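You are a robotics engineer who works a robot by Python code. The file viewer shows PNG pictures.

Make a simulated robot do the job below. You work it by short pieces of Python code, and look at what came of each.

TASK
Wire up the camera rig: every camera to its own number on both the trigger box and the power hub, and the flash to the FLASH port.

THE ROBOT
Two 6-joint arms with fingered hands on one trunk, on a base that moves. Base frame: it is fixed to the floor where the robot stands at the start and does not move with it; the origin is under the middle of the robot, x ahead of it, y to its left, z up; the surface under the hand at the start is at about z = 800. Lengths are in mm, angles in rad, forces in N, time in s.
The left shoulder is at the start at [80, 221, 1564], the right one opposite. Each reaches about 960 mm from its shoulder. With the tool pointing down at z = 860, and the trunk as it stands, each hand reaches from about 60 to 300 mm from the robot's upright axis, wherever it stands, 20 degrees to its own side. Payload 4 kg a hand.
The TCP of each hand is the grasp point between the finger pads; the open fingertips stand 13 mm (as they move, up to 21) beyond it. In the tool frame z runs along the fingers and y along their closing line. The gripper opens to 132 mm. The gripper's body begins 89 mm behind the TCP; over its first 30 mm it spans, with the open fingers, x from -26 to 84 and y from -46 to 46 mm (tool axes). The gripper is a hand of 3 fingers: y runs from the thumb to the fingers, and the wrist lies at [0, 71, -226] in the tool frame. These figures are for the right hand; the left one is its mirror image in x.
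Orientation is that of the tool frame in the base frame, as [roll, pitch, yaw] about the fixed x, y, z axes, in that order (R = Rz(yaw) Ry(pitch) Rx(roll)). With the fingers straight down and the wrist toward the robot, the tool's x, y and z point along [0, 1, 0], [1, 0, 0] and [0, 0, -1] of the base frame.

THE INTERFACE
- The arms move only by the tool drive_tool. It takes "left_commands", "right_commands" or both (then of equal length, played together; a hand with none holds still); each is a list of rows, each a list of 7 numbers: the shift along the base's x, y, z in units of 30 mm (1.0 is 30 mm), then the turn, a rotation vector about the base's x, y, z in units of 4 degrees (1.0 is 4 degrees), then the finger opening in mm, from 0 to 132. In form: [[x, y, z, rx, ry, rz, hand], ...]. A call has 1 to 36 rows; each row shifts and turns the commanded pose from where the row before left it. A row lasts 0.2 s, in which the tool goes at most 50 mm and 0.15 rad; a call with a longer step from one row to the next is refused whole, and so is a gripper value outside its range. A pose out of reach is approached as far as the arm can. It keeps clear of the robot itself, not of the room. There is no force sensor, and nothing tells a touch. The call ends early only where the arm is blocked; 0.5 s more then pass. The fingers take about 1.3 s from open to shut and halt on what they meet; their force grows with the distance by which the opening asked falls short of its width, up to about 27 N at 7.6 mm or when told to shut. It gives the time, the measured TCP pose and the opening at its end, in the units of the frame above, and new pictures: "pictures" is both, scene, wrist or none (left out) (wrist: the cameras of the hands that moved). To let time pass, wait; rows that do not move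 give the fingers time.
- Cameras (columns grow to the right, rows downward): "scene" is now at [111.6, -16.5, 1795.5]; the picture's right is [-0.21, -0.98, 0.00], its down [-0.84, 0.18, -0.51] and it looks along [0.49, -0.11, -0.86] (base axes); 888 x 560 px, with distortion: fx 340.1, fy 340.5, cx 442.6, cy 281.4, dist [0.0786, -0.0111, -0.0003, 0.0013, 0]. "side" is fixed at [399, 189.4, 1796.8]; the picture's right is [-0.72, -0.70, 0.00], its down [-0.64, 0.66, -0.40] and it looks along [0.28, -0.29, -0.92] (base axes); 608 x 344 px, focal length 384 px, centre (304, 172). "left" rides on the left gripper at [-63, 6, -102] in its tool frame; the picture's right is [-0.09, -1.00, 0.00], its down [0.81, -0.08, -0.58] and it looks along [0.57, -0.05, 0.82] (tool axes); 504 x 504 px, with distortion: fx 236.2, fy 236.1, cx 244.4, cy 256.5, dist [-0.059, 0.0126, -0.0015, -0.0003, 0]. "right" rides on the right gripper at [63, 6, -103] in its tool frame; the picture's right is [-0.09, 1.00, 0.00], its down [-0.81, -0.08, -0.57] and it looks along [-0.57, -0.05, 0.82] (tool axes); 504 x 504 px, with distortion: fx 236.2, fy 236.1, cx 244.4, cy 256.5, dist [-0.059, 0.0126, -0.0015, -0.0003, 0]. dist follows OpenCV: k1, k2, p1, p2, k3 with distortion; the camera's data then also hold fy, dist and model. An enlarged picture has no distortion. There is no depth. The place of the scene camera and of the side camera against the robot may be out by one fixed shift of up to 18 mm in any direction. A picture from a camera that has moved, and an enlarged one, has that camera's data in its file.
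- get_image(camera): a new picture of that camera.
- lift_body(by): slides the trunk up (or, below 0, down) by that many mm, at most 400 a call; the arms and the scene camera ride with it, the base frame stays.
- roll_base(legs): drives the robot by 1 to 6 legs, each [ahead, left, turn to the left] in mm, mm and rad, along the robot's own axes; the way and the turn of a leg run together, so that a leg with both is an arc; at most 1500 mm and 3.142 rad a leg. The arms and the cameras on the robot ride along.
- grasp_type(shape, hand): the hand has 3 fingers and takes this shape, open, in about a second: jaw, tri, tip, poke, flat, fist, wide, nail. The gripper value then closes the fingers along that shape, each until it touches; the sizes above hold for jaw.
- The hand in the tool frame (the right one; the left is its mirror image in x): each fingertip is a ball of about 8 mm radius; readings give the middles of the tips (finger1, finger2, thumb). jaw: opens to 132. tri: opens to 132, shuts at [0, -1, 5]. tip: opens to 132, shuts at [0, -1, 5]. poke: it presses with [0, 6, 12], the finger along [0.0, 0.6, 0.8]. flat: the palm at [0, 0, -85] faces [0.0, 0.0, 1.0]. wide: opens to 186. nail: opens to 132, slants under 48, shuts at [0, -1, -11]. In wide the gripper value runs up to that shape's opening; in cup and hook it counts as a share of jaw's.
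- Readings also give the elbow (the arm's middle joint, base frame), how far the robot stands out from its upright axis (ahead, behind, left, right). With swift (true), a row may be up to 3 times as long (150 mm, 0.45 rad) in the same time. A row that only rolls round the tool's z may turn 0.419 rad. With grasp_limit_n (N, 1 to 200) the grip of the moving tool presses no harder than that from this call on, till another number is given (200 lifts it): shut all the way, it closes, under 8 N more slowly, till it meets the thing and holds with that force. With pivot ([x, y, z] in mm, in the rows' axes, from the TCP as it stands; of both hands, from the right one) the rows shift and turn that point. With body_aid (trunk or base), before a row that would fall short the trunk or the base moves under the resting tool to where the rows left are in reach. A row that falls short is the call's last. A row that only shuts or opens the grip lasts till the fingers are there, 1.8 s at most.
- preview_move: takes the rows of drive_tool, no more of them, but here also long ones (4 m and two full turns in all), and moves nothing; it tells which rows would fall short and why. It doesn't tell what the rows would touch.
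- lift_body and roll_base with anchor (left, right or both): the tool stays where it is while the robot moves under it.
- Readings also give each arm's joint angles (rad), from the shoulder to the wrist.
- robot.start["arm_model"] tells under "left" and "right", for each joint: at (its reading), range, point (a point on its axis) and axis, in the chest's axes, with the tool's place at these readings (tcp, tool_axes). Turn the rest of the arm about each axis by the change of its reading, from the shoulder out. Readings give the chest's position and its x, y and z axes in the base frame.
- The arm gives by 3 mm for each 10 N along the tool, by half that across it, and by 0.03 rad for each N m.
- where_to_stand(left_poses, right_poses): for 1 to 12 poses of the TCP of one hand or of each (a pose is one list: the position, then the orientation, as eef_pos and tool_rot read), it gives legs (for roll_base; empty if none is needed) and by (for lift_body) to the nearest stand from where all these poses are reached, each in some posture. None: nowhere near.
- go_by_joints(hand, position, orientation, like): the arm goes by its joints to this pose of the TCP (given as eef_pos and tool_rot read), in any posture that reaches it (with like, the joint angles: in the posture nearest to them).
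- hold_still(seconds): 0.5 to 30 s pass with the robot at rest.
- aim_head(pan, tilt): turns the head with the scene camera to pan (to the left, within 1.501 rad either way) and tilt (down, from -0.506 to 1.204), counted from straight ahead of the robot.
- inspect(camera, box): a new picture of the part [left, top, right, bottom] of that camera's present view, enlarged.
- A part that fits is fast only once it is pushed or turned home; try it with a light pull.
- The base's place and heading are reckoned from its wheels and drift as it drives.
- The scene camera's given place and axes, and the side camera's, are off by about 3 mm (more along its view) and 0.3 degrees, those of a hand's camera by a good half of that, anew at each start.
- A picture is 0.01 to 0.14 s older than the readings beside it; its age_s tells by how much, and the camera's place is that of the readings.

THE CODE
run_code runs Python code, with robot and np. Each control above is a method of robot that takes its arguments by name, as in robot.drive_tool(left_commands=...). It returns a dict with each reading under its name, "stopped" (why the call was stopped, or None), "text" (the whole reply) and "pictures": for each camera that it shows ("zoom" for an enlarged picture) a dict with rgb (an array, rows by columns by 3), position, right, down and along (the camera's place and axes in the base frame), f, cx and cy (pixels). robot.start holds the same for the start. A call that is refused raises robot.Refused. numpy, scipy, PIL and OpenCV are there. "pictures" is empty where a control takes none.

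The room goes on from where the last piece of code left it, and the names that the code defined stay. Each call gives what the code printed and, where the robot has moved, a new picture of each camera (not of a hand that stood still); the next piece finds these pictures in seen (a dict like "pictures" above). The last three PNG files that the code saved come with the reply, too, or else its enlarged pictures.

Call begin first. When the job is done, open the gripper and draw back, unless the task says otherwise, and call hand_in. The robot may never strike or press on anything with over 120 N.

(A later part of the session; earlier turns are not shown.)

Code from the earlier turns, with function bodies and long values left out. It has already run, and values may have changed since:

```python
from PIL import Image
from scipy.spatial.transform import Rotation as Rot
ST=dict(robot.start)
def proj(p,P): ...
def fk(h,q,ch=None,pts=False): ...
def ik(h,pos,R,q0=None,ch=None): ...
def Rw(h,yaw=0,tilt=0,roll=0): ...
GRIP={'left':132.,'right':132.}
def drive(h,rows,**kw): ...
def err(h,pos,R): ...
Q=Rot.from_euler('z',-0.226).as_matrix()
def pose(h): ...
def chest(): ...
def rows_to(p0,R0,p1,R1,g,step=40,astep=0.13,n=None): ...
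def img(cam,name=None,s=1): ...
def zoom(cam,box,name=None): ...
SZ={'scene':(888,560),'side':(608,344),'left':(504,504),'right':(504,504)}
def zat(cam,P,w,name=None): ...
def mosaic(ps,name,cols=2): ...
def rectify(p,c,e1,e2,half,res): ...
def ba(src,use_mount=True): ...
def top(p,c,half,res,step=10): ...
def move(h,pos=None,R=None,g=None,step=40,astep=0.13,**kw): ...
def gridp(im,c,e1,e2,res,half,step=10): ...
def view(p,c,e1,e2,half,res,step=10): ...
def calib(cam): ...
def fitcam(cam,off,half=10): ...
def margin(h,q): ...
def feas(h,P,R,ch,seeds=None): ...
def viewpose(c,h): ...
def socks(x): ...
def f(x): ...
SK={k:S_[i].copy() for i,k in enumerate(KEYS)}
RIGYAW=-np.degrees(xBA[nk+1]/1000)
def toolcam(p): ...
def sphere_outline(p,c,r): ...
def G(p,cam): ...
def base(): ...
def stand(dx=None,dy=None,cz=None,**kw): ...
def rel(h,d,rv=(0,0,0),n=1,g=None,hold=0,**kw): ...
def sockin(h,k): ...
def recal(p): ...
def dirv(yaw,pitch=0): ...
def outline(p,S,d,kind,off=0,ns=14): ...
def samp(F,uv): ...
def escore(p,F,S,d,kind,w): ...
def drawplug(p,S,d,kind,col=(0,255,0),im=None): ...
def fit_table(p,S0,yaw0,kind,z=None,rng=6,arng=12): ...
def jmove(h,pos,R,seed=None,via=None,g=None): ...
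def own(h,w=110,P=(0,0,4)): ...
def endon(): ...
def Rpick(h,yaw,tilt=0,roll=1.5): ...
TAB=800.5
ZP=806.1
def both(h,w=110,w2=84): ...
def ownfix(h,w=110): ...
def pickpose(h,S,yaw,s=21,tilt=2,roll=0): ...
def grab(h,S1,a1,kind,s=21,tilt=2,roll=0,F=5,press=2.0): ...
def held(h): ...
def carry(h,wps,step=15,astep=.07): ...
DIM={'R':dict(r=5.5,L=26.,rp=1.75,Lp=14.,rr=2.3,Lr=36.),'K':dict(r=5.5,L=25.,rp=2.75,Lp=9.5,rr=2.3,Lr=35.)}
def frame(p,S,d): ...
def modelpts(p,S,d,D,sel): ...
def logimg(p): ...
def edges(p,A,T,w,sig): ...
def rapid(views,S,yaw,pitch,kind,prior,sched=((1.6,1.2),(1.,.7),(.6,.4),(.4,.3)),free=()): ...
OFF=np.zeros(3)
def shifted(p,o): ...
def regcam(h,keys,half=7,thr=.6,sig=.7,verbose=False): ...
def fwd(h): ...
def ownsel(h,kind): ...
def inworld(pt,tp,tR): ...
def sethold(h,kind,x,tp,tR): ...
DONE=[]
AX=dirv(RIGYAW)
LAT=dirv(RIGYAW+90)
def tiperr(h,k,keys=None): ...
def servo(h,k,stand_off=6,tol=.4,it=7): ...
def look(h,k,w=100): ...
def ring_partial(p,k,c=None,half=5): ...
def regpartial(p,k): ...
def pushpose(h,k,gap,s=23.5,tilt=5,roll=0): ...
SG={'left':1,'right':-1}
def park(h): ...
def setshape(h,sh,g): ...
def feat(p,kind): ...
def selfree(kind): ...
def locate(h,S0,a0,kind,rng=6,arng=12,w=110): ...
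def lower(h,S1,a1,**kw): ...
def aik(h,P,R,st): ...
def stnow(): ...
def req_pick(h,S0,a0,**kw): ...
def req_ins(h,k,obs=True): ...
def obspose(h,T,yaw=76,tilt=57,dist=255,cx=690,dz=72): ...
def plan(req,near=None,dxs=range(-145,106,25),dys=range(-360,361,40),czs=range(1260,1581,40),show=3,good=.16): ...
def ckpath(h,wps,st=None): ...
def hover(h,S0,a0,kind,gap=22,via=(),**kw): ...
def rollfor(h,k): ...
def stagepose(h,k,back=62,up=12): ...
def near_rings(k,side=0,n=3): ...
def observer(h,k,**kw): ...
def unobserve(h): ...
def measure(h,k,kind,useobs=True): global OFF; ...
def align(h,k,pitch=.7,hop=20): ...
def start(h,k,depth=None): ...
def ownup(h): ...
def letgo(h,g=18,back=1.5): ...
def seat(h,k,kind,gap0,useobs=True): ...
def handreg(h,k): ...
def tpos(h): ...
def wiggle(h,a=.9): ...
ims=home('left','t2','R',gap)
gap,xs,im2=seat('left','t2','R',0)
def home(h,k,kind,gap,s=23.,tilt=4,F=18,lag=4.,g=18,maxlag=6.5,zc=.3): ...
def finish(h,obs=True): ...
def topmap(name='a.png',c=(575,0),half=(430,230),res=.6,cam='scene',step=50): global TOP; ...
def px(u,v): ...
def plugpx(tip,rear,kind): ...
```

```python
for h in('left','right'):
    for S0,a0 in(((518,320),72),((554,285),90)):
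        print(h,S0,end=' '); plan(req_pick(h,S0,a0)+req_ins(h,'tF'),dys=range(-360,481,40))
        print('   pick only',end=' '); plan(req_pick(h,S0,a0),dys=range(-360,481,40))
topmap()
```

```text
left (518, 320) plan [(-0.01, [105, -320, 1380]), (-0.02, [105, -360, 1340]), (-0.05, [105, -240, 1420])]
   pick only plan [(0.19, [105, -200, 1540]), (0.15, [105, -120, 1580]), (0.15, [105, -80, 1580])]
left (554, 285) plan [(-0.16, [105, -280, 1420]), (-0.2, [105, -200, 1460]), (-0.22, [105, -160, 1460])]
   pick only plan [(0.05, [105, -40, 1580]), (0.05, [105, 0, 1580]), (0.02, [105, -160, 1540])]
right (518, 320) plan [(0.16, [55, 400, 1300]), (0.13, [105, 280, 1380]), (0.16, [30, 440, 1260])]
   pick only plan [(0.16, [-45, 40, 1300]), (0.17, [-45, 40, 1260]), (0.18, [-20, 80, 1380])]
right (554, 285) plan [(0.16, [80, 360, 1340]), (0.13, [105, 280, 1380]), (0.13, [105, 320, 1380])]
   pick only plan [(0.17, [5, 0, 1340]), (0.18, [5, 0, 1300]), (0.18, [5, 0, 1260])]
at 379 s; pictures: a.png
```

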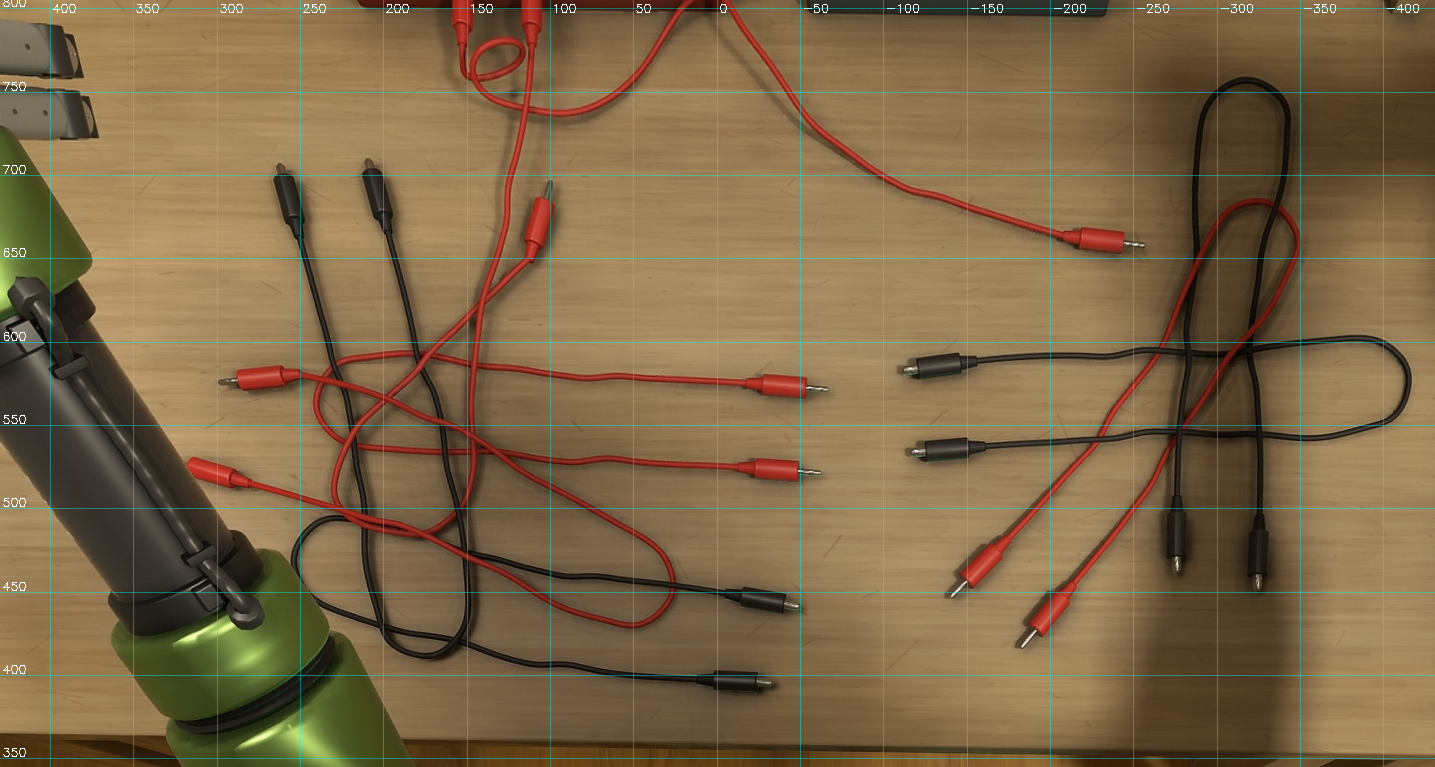

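```python
def smooth_to(h,P,R,lift=35,zc=None,n=3,turn=None):
    """waypoints: up, then along a straight line while turning about z the given way"""
    p0,R0=pose(h); f0=R0@fwd(h); f1=R@fwd(h); a0,a1=[np.degrees(np.arctan2(f[1],f[0])) for f in(f0,f1)]; da=(a1-a0+180)%360-180
    if turn is not None and da*turn<0: da+=360*turn
    zc=max(TAB+lift,P[2]+8) if zc is None else zc; w=[(np.array([p0[0],p0[1],TAB+lift]),R0)]
    for t in np.linspace(0,1,n+1)[1:-1]:
        q=p0+(P-p0)*t; q[2]=TAB+lift+(zc-TAB-lift)*t; w.append((q,Rw(h,a0+da*t,2)))
    return w+[(P,R)]
def fetch(h,k,S1,a1,kind,s=22,turn=None,lift=40,st=None,**kw):
    lower(h,S1,a1,s=s,**kw); gi=grab(h,S1,a1,kind,s=s,**kw); mosaic(gi,'a.png',3)
    if not held(h): print('not held'); return False
    return bring(h,k,kind,gi,turn,lift,st)
def bring(h,k,kind,gi,turn=None,lift=40,st=None):
    P,R=stagepose(h,k); w=smooth_to(h,P,R,lift,turn=turn)
    if st is not None:
        carry(h,w[:1]); stand(*st,anchor=h)
    if ckpath(h,w)[0]<0.01: print('carry path not in reach',ckpath(h,w)); return False
    if not carry(h,w): return False
    observer(h,k); ims=measure(h,k,kind); mosaic([gi[-1]]+ims,'a.png',3); return True
def plugin(h,k,kind):
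    if not align(h,k): mosaic(look(h,k),'a.png'); print('not aligned'); return False
    ims=start(h,k); letgo(h); g0=DIM[kind]['Lp']-(7.2 if kind=='R' else 6.2); gap,xs,im2=seat(h,k,kind,g0); mosaic(ims+im2,'a.png',3)
    e=xs[:3]-SK[k]
    if not(0<gap<DIM[kind]['Lp']-3 and abs(e[2])<1.6 and abs(e@LAT)<1.6 and abs(xs[4])<7): print('doubtful start'); return False
    im3=home(h,k,kind,gap); gap,xs,im4=seat(h,k,kind,0); mosaic([ims[2],im2[-1],im3[1]]+im4,'b.png',3)
    import os; os.remove('a.png')
    if gap<.7: DONE.append(k); return True
    return False
S0,a0=plugpx((829,389),(748,384),'R'); print(S0,a0)
st,m=plan(req_pick('left',S0,a0)+req_ins('left','t3')); stand(*st)
S1,a1,im=hover('left',S0,a0,'R',via=[([600,100,900],Rw('left',-30,15))]); fetch('left','t3',S1,a1,'R')
```

```text
[571.6  -54.03] -93.53229458389089
plan [(0.18, [105, -80, 1380]), (0.15, [102.0, -122.0, 1378.0]), (0.15, [105, -120, 1340])]
base [104.43 -76.65  -0.  ] chest [ 108.31  -79.24 1378.4 ]
path 0.17 [-0.48 -0.06  0.    1.81 -0.27 -1.1  -2.67]
found [570.49 -52.15 806.1 ] -94.6 1.0
grab [569.89 -50.94 806.1 ] -94.8 0.98 [  0.28   0.08 -13.69] [ 0.26 -0.01 -0.28]
grab [569.96 -49.8  806.1 ] -94.7 1.0 [ 0.39  0.74 -4.22] [-0.28 -0.09  0.41]
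down [571.08 -29.28 799.  ]
gap 5.2 [[-12.8, 9.7, -11.4], [12.2, 11.0, -11.4], [0.0, -12.2, -11.8]]
path (0.18, array([-0.28,  0.39,  0.  ,  1.32, -0.71, -1.78, -1.46]))
[572.08 -29.15 839.1 ] 5.2
[612.43   4.65 841.4 ] 5.2
[657.29  35.8  841.6 ] 5.2
[701.19  69.8  826.7 ] 5.2
obs path 0.15
own reg [ 0.24 -1.69  0.78] ['t3', 't4']
own [23.75 -0.87 -5.27] [0.86 2.44] 0.98
obs reg [ 0.51 -1.82 -0.99] ['t3', 't4']
both [22.78 -0.77 -6.45] [0.79 1.61] 0.98
at 409 s; pictures: scene, right, left, side, a.png
```

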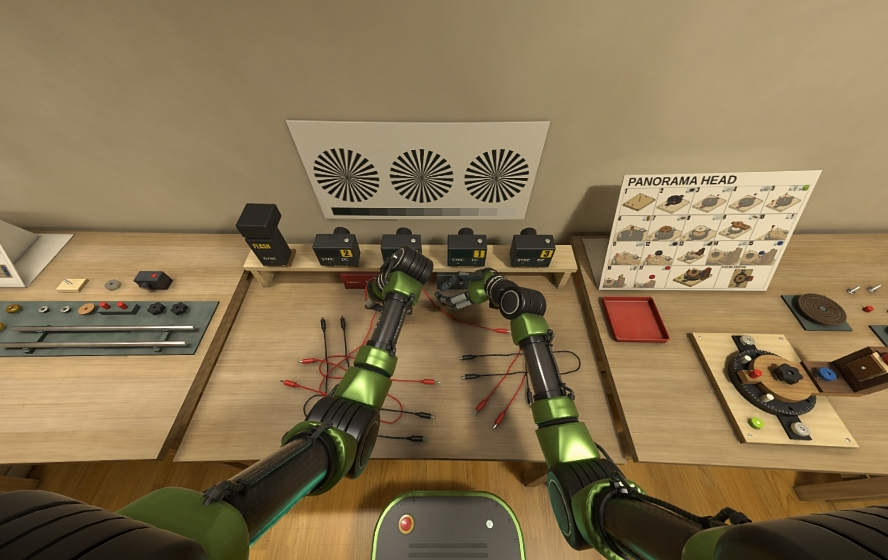

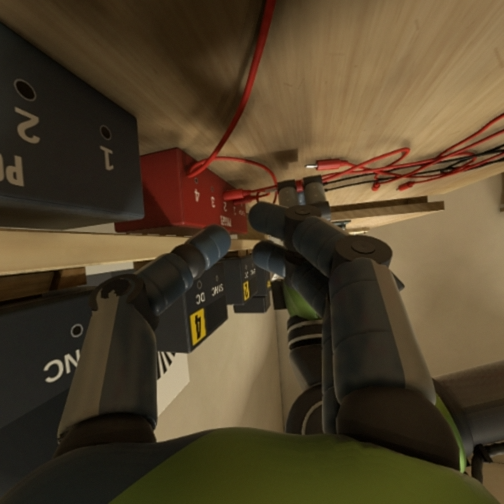

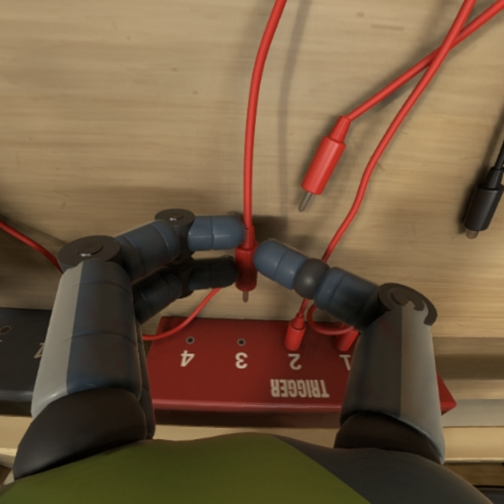

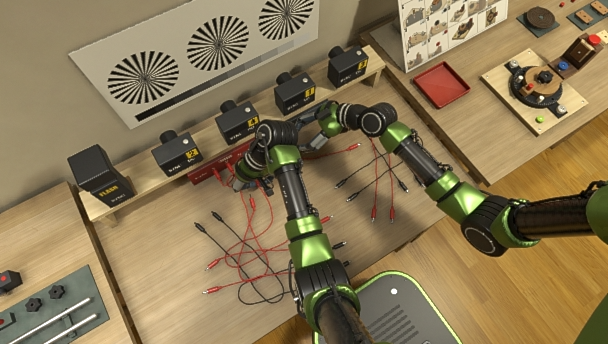

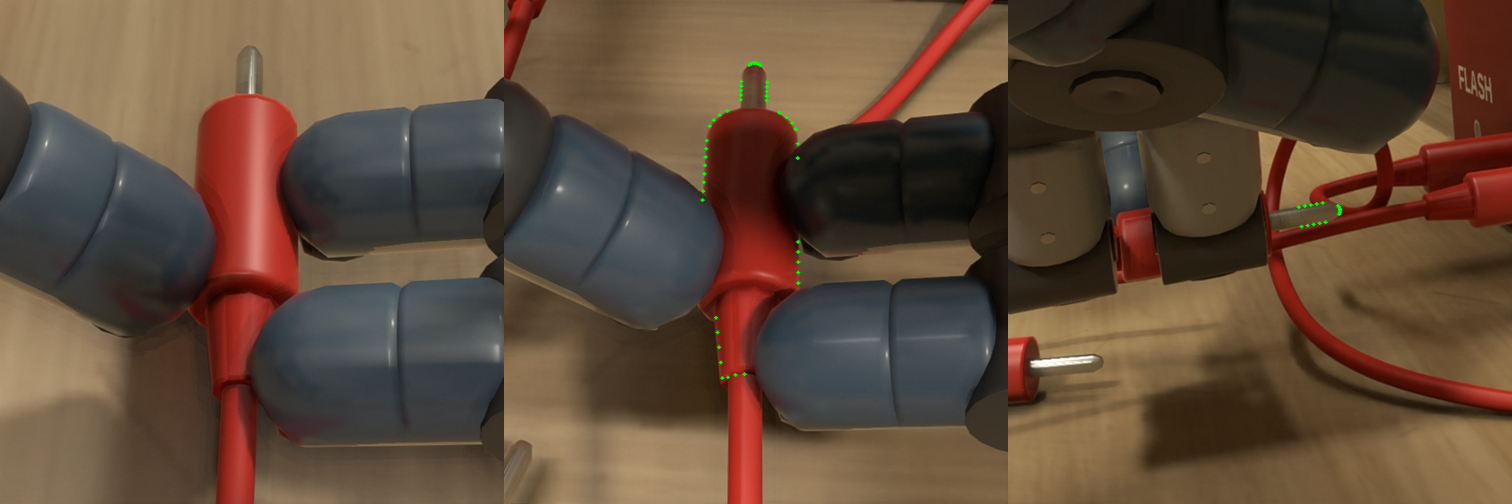

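```python
def plugall(h,k,kind,mapit=True):
    ok=plugin(h,k,kind); print('OK' if ok else 'NOT DONE',DONE)
    if ok and mapit: finish(h); topmap('c.png')
plugall('left','t3','R')
```

```text
align [-61.4   -0.02  11.64] [0.79 1.61] [ 0.    0.91 -1.59]
servo [-8.33  0.33 -0.41] [-0.57  0.77] ['t3', 't4']
servo [-6.27  0.27 -0.44] [-0.59  0.81] ['t3', 't4']
servo [-6.06  0.04  0.59] [-0.55  0.86] ['t3', 't4']
servo [-6.12 -0.12 -0.28] [-0.58  0.83] ['t3', 't4']
nominal depth 6.058618670944612 gap 3.8
seat t3 gap 7.2 lat 0.2 z -0.8 angles [-1.92  4.1 ] q 0.95 ['t4'] ['t4']
regrip error [-0.47 -0.27  0.86] [-0.15  0.08 -0.14]
push 6.0:[2.0, -0.0, 0.6] 8.6:[3.3, -0.6, 1.1] 10.5:[6.3, -0.4, 1.9] 12.1:[7.2, -0.0, 1.5] gap was 7.2 4.9
seat t3 gap 0.2 lat 0.2 z -0.5 angles [-0.4   1.05] q 0.95 [] ['t4']
OK ['t1', 't2', 't3']
at 466 s; pictures: scene, right, left, side, b.png, c.png
```

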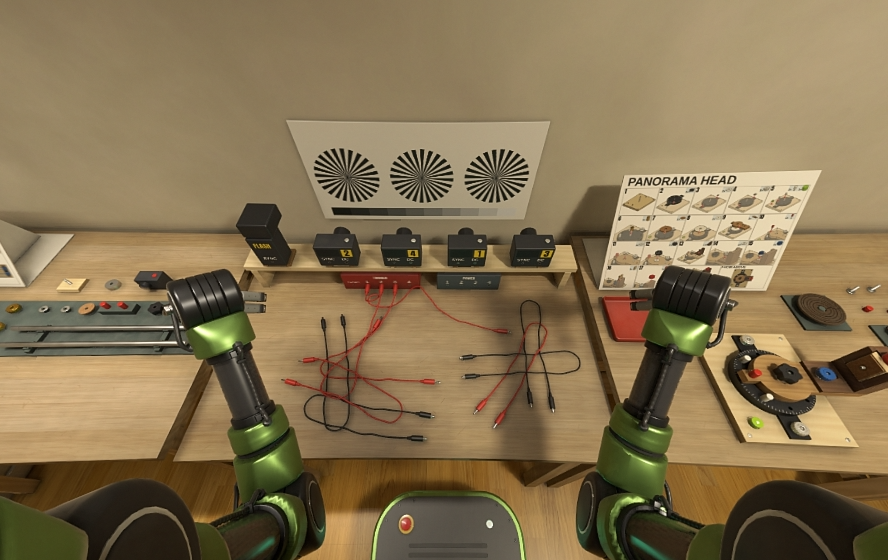

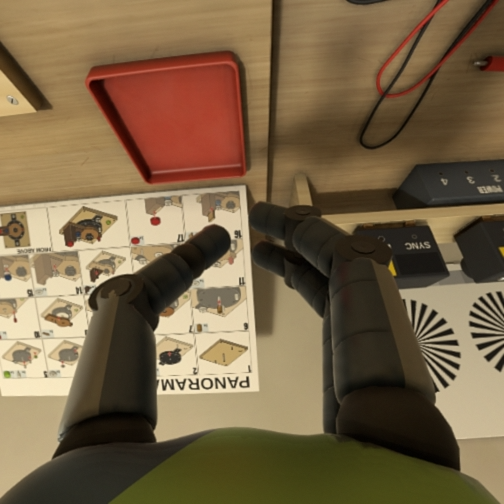

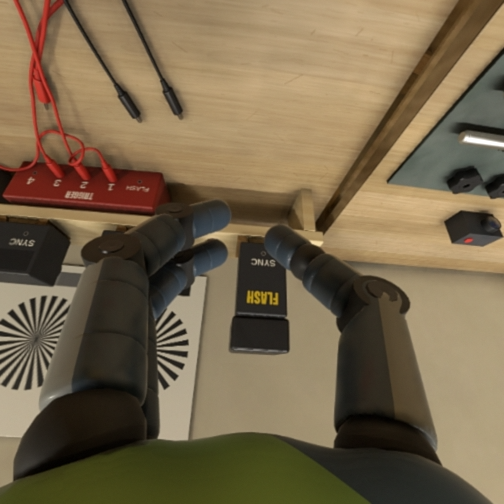

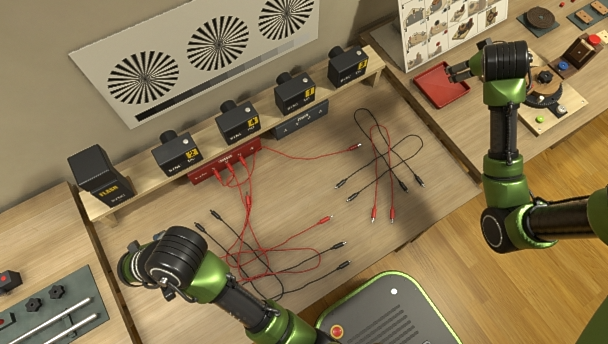

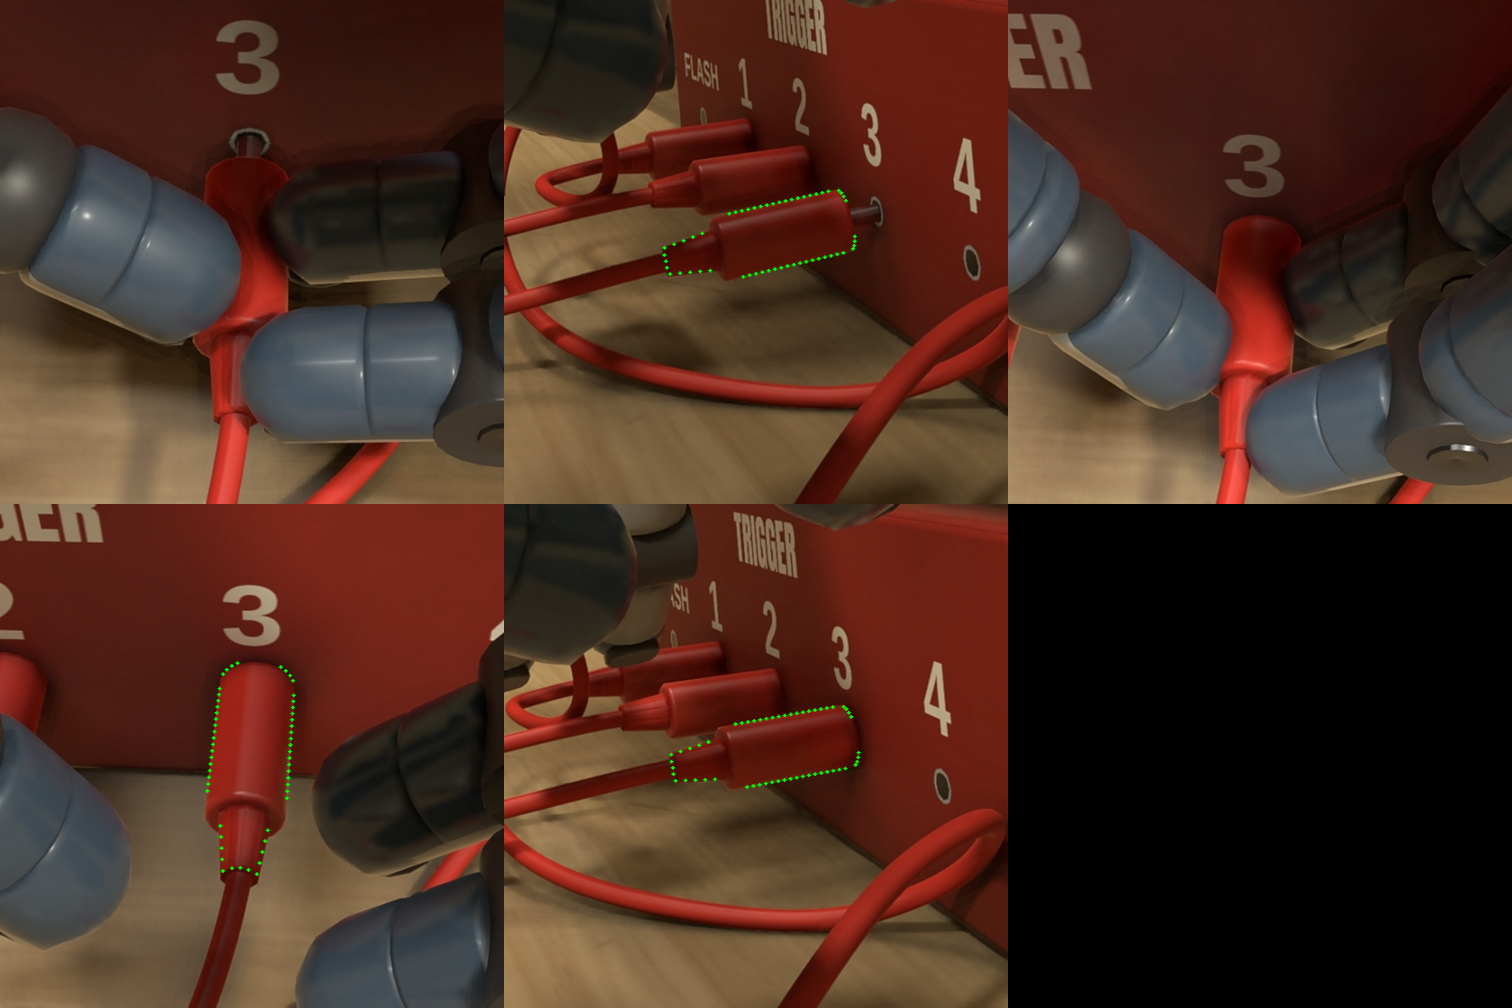

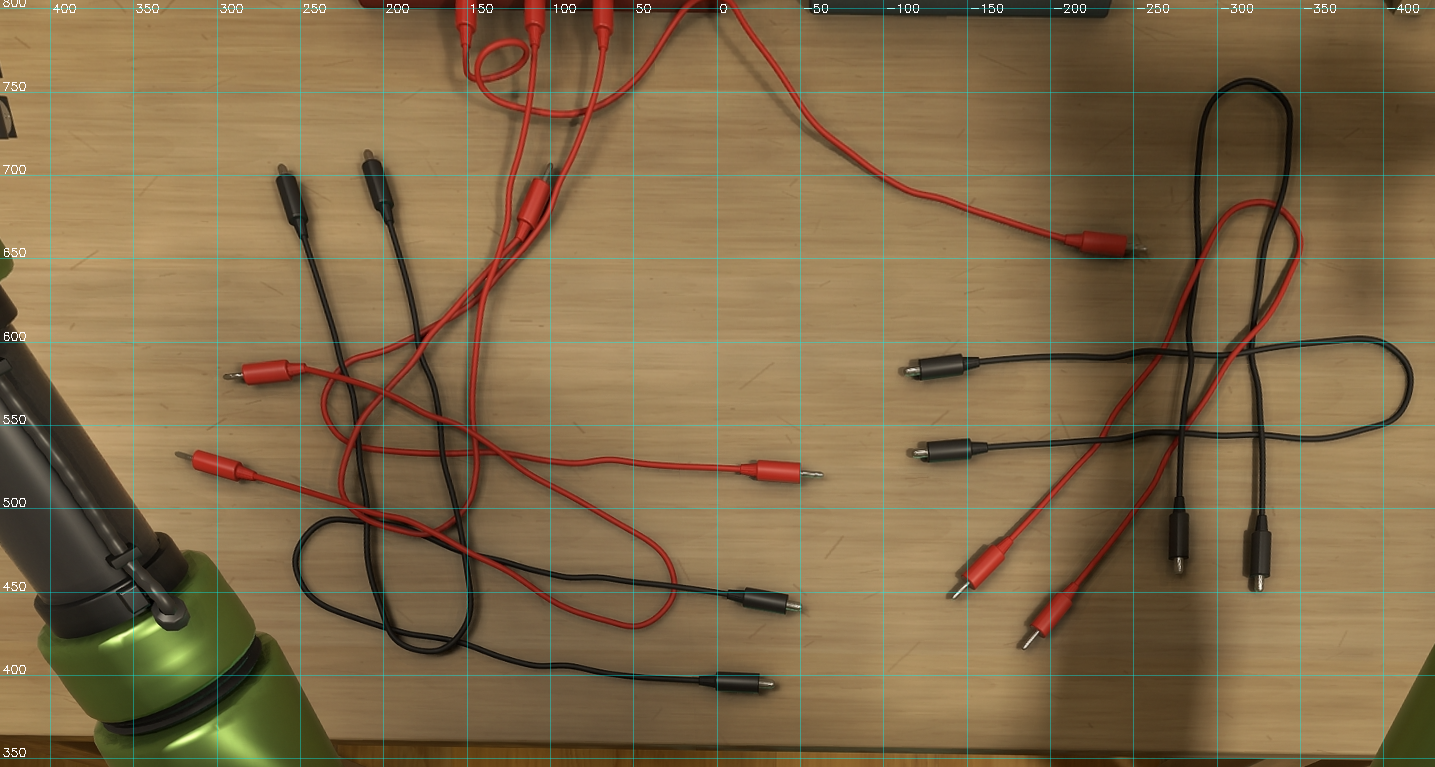

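```python
home.__defaults__=(23.,4,18,4.,18,6.5,.15)
def ytr(h,R):
    """yaw, tilt, roll of a hand orientation (inverse of Rw)"""
    M=R@Rw(h).T; a,b,c=Rot.from_matrix(M).as_euler('ZXY',degrees=True); return a,-c,b
def route(h,P,R,zmin=None,st=None,p0R0=None,n=None,bend=None):
    st=stnow() if st is None else st; p0,R0=p0R0 or pose(h); q0=aik(h,p0,R0,st)[1]; q1=aik(h,P,R,st)[1]
    if q1 is None: raise Exception('goal out of reach')
    y0,t0,r0=ytr(h,R0); y1,t1,r1=ytr(h,R); est=SG[h]*np.degrees(q1[6]-q0[6]+q1[0]-q0[0]); da=y1-y0; da+=360*round((est-da)/360)
    n=n or max(2,int(abs(da)/22)+1,int(np.linalg.norm(P-p0)/90)+1); w=[]; last=(0,0)
    for t in np.linspace(0,1,n+1)[1:-1]:
        q=p0+(np.array(P)-p0)*t
        if bend is not None: q=q+np.array(bend)*np.sin(np.pi*t)
        if zmin: q[2]=max(q[2],zmin)
        best=None
        for dr in range(-40,41,5):
            for dt in(-10,0,10,20,30):
                Rr=Rw(h,y0+da*t,t0+(t1-t0)*t+dt,r0+(r1-r0)*t+dr); m=aik(h,q,Rr,st)[0]; sc=min(m,.16)-.0012*(abs(dr)+1.5*abs(dt))-.0004*(abs(dr-last[0])+abs(dt-last[1]))
                if best is None or sc>best[0]: best=(sc,Rr,dr,dt)
        w.append((q,best[1])); last=best[2:]
    print('turn',round(da)); return w+[(np.array(P,float),R)]
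def hover(h,S0,a0,kind,gap=22,**kw):
    P,R=pickpose(h,S0,a0,**kw); w=route(h,P+[0,0,60],R,zmin=890)+[(P+[0,0,36],R)]; m,q=ckpath(h,w+[(P,R)]); print('path',m,q)
    if m<0.02: raise Exception('path not in reach')
    setshape(h,'nail',gap); follow(h,w)
    rel(h,[0,0,0],hold=2); S1,a1,sc,p,im=locate(h,S0,a0,kind); print('found',S1,round(a1,1),sc)
    if sc<.75 or np.linalg.norm(S1[:2]-S0[:2])>9: mosaic([im,img(h)],'a.png'); raise Exception('doubtful find')
    return S1,a1,im
def follow(h,w,step=40,astep=.13):
    p0,R0=pose(h); rows=[]
    for a,b in w: rows+=rows_to(p0,R0,a,b,GRIP[h],step,astep); p0,R0=np.array(a,float),b
    drive(h,rows); e,a=err(h,p0,R0)
    if np.linalg.norm(e)>6 or np.linalg.norm(a)>2.5: raise Exception('follow off %s %s'%(e,a))
def bring(h,k,kind,gi,turn=None,lift=40,st=None,bend=None):
    p0,R0=pose(h)
    if not carry(h,[(np.array([p0[0],p0[1],TAB+lift]),R0)]): return False
    if st is not None: stand(*st,anchor=h); print('after anchor',pose(h)[0],ST[h+'_finger_gap'])
    P,R=stagepose(h,k); w=route(h,P,R,zmin=TAB+lift+3,bend=bend)
    if ckpath(h,w)[0]<0.01: print('carry path not in reach',ckpath(h,w)); return False
    if not carry(h,w): return False
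    observer(h,k); ims=measure(h,k,kind); mosaic([gi[-1]]+ims,'a.png',3); return True
def carry(h,wps,step=15,astep=.07):
    for a,b in wps:
        r=move(h,a,b,step=step,astep=astep)
        if not held(h) or r.get('off'): print('LOST or OFF',pose(h)[0],ST[h+'_finger_gap']); return False
    print('carried to',pose(h)[0],ST[h+'_finger_gap']); return True
print(ytr('left',Rw('left',30,10,-5)),ytr('right',Rw('right',-130,20,7)))
S0,a0=plugpx((949,597),(1008,539),'R'); print(S0,a0)
st,m=plan(req_pick('left',S0,a0)+req_ins('left','t4'))
P,R=pickpose('left',S0,a0); P2,R2=stagepose('left','t4')
w=route('left',P2,R2,zmin=843,st=st,p0R0=(P+[0,0,42],R)); print([(np.round(ytr('left',b)).tolist(),round(aik('left',a,b,st)[0],2)) for a,b in w])
```

```text
(np.float64(29.999999999999996), np.float64(10.000000000000004), np.float64(-4.999999999999995)) (np.float64(-130.0), np.float64(19.99999999999998), np.float64(7.00000000000001))
[ 455.89 -147.58] 134.5103044068708
plan [(0.1, [105, -40, 1380]), (0.1, [105, -120, 1420]), (0.07, [104.0, -77.0, 1379.0])]
turn -138
[([115.0, -8.0, -25.0], np.float64(0.16)), ([95.0, -8.0, -35.0], np.float64(0.16)), ([75.0, -8.0, -40.0], np.float64(0.19)), ([56.0, 3.0, -40.0], np.float64(0.16)), ([36.0, 3.0, -40.0], np.float64(0.19)), ([16.0, 3.0, -35.0], np.float64(0.18)), ([-3.0, 3.0, 0.0], np.float64(0.18))]
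at 466 s; pictures: none, as the robot has not moved
```

```python
stand(*st); S1,a1,im=hover('left',S0,a0,'R'); fetch('left','t4',S1,a1,'R',lift=45)
```

```text
base [103.17 -40.82  -0.  ] chest [ 108.61  -38.13 1377.8 ]
turn 135
path -0.11 [-0.71  0.2   0.    1.51  0.71 -1.75  1.62]
Traceback (most recent call last):
  File "code70", line 2, in <module>
    stand(*st); S1,a1,im=hover('left',S0,a0,'R'); fetch('left','t4',S1,a1,'R',lift=45)
                         ~~~~~^^^^^^^^^^^^^^^^^^
  File "code69", line 24, in hover
    if m<0.02: raise Exception('path not in reach')
               ^^^^^^^^^^^^^^^^^^^^^^^^^^^^^^^^^^^^
Exception: path not in reach
at 467 s; pictures: scene, right, left, side
```

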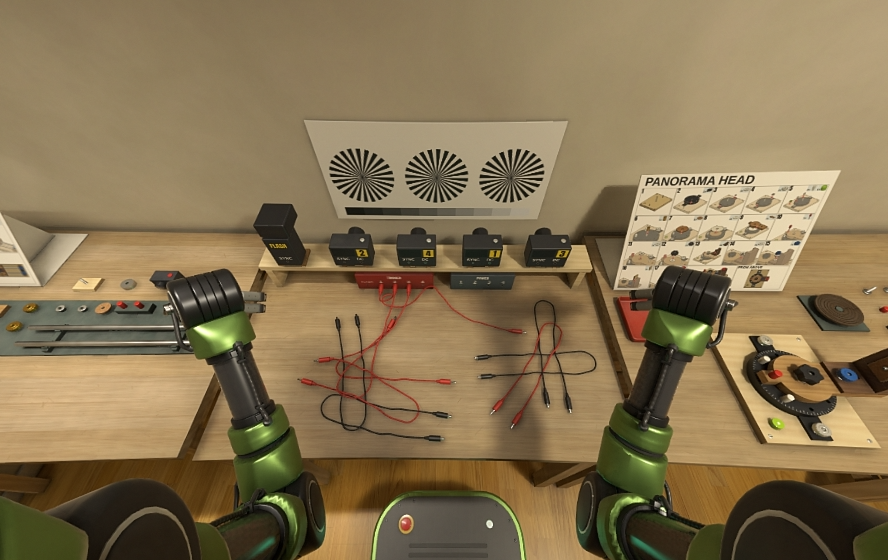

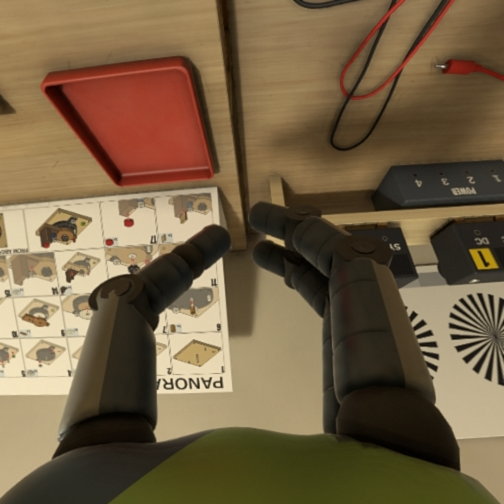

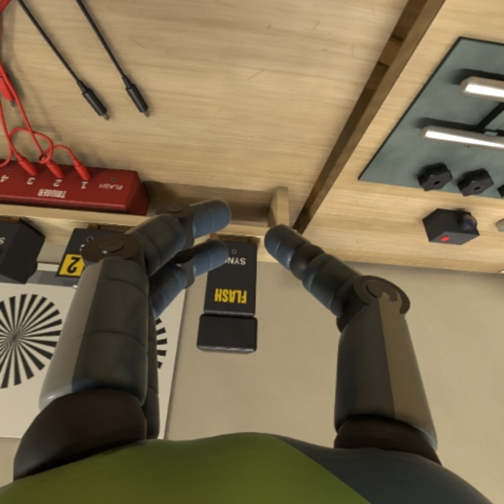

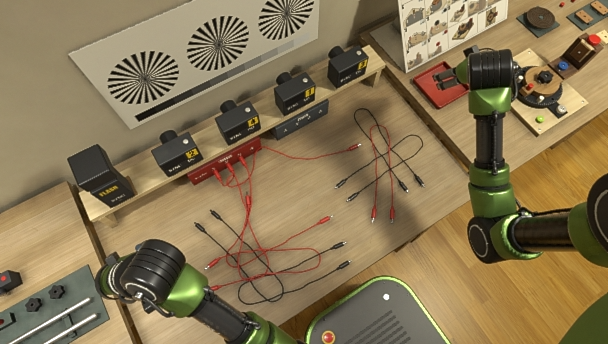

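```python
HANDPTS=np.array([[0,0,15],[22,60,-40],[-22,60,-40],[0,-68,-45],[-84,0,-110],[84,0,-110],[0,71,-226],[0,45,0],[0,-40,0]],float)
def jroute(h,P,R,xmax=770,zmin=850):
    q1=aik(h,P,R,stnow())[1]; q1,e=ik(h,np.array(P,float)-(pose(h)[0]-fk(h,ST[h+'_joint angles'])[0]),R,q1)
    q0=np.array(ST[h+'_joint angles'],float); n=max(3,int(np.abs(q1-q0).max()/.15)+1); off=pose(h)[0]-fk(h,q0)[0]; w=[]
    pts=HANDPTS[HANDPTS[:,0]*SG[h]<50]
    for t in np.linspace(0,1,n+1)[1:-1]:
        p,Rr=fk(h,q0+(q1-q0)*t); p=p+off; W=p+pts@Rr.T
        p=p+[min(0,xmax-W[:,0].max()),0,max(0,zmin-W[:,2].min())]; w.append((p,Rr))
    return w+[(np.array(P,float),R)]
def hover(h,S0,a0,kind,gap=22,**kw):
    P,R=pickpose(h,S0,a0,**kw); w=jroute(h,P+[0,0,60],R)+[(P+[0,0,36],R)]; m,q=ckpath(h,w+[(P,R)]); print('path',m,q)
    if m<0.02: raise Exception('path not in reach')
    setshape(h,'nail',gap); follow(h,w)
    rel(h,[0,0,0],hold=2); S1,a1,sc,p,im=locate(h,S0,a0,kind); print('found',S1,round(a1,1),sc)
    if sc<.75 or np.linalg.norm(S1[:2]-S0[:2])>9: mosaic([im,img(h)],'a.png'); raise Exception('doubtful find')
    return S1,a1,im
print(np.array([a for a,b in jroute('left',P+[0,0,60],R)])[::3])
S1,a1,im=hover('left',S0,a0,'R'); fetch('left','t4',S1,a1,'R',lift=45)
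```

```text
[[ 647.36  353.96 1007.17]
 [ 702.67  264.45 1007.14]
 [ 735.3   180.95 1006.26]
 [ 747.6   105.34  996.32]
 [ 739.29   36.01  973.55]
 [ 707.63  -28.27  940.01]
 [ 650.3   -85.78  903.01]
 [ 568.86 -131.97  872.64]
 [ 470.64 -162.15  858.42]]
path 0.13 [-0.71  0.2   0.    1.51  0.71 -1.75  1.62]
found [ 455.6  -147.67  806.1 ] 135.5 1.0
grab [ 456.15 -146.66  806.1 ] 135.7 0.98 [  0.5    0.46 -13.96] [-0.23 -0.12  0.06]
grab [ 455.88 -147.37  806.1 ] 135.5 0.96 [-0.26 -0.31 -2.02] [ 0.21 -0.2   0.03]
down [ 471.23 -161.31  797.7 ]
gap 5.6 [[-12.2, 10.1, -11.0], [11.9, 11.1, -10.0], [0.5, -12.0, -12.1]]
carried to [ 470.55 -161.47  845.8 ] 5.6
turn -139
LOST or OFF [571.21 -81.58 848.4 ] 0.1
at 493 s; pictures: scene, left, side, a.png
```

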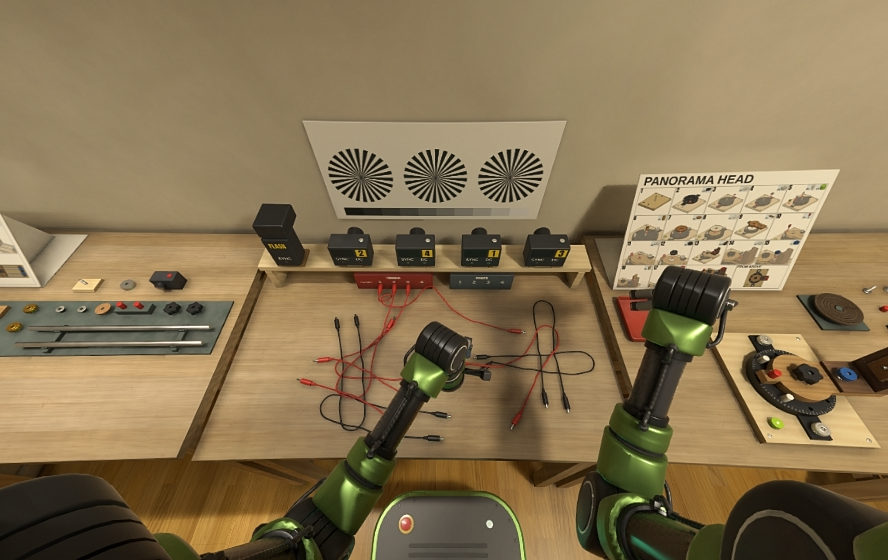

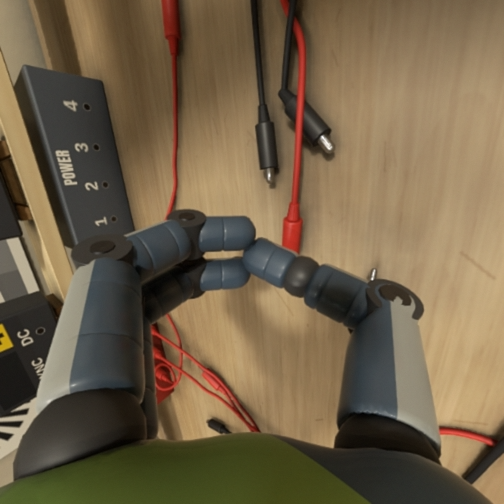

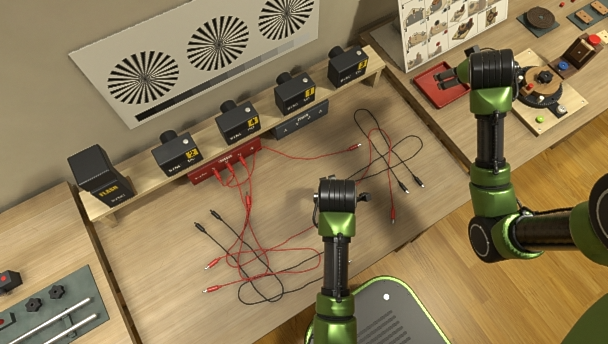

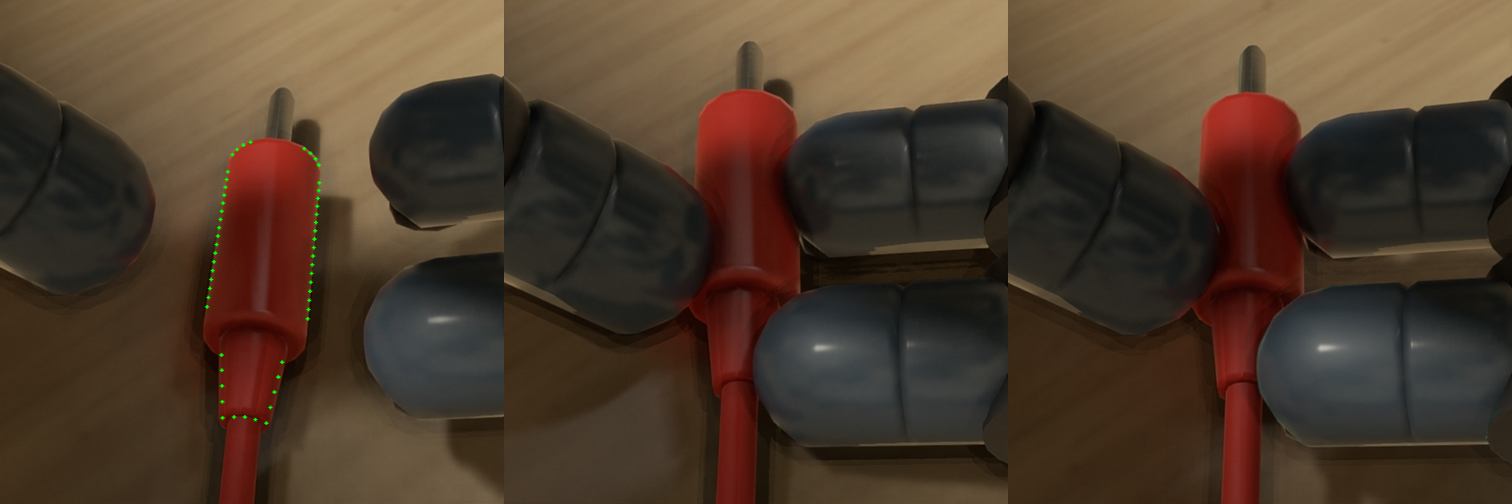

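```python
def jpark(h):
    s=SG[h]; b=base(); follow(h,jroute(h,np.array([b[0]+520,b[1]+s*420,max(chest()[0][2]-370,1010)]),Rw(h,0,30)))
rel('left',[0,0,45],n=2); jpark('left'); topmap(c=(560,-130),half=(300,200),res=.42,step=50)
```

```text
at 503 s; pictures: scene, left, side, a.png
```

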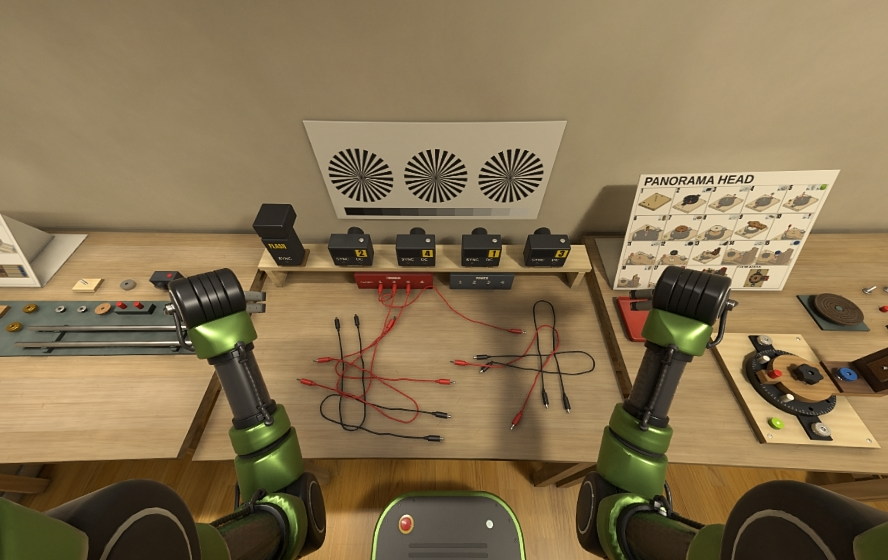

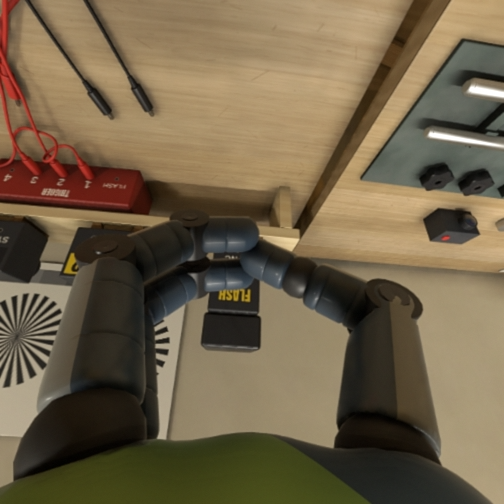

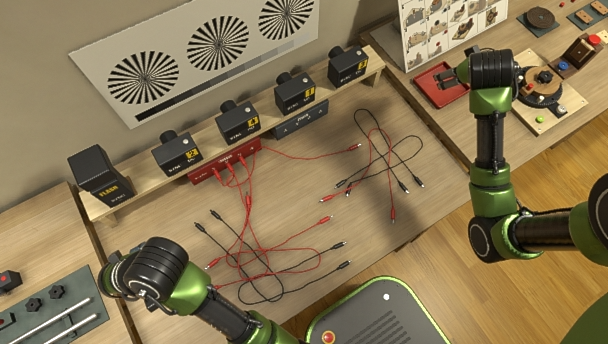

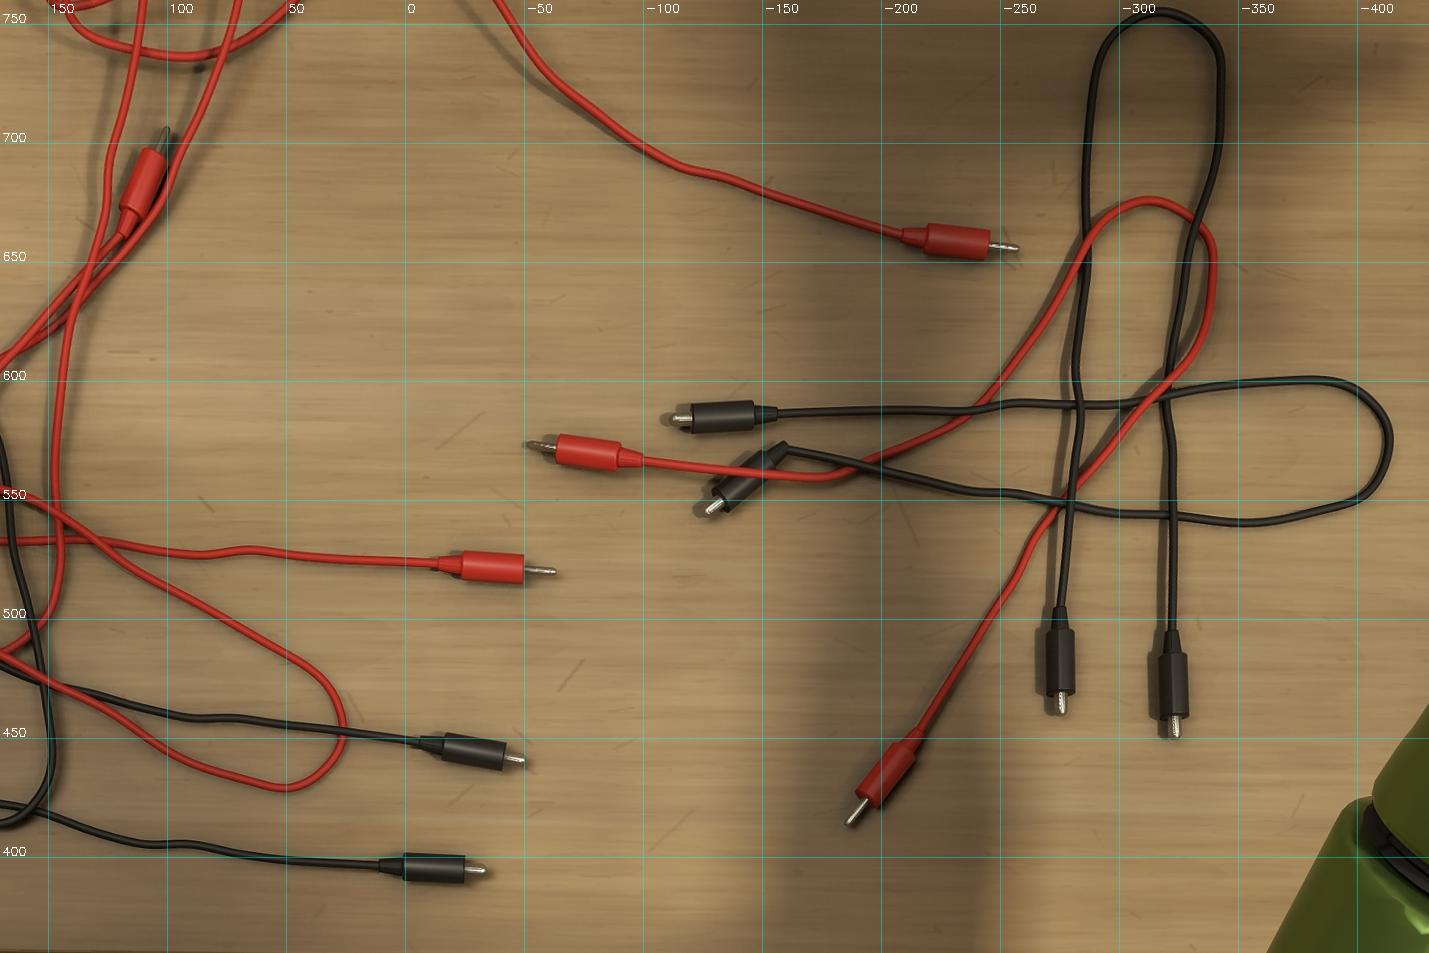

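```python
def fetch(h,k,S1,a1,kind,s=22,lift=28,st=None,F=7,bend=None,**kw):
    lower(h,S1,a1,s=s,**kw); gi=grab(h,S1,a1,kind,s=s,**kw); mosaic(gi,'a.png',3)
    if not held(h): print('not held'); return False
    rel(h,[0,0,0],g=0,grasp_limit_n=F)
    return bring(h,k,kind,gi,None,lift,st,bend)
S0,a0=plugpx((528,444),(643,461),'R'); print(S0,a0)
st,m=plan(req_pick('right',S0,a0)+req_ins('right','t4')); stand(*st)
S1,a1,im=hover('right',S0,a0,'R'); fetch('right','t4',S1,a1,'R')
```

```text
[571.26 -63.25] 81.59108826739931
plan [(0.19, [105, 320, 1380]), (0.18, [105, 320, 1340]), (0.18, [80, 320, 1380])]
base [109.23 314.37   0.  ] chest [ 112.03  320.04 1378.7 ]
path 0.18 [ 0.51 -0.07  0.    1.82  0.29 -1.11  2.75]
found [574.39 -63.08 806.1 ] 78.5 0.9818181818181818
grab [573.88 -63.06 806.1 ] 78.8 0.64 [ -0.2   -0.06 -13.65] [-0.04 -0.08  0.11]
grab [574.01 -63.18 806.1 ] 78.7 0.85 [ 0.86  0.19 -2.83] [-0.05 -0.2  -0.06]
down [569.6  -84.41 797.4 ]
gap 5.9 [[11.8, 10.0, -10.9], [-11.6, 10.4, -10.1], [0.3, -12.6, -11.3]]
carried to [568.   -84.57 828.6 ] 5.9
turn 283
carried to [700.39  28.67 827.7 ] 5.9
obs path 0.17
own reg [-0.51  3.28 -0.92] ['t4']
own [-22.59  -1.08  -6.35] [0.6  5.57] 0.81
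obs reg [-1.05  2.27 -0.85] ['t4']
both [-21.63  -1.08  -7.47] [0.77 4.69] 0.83
at 570 s; pictures: scene, right, left, side, a.png
```

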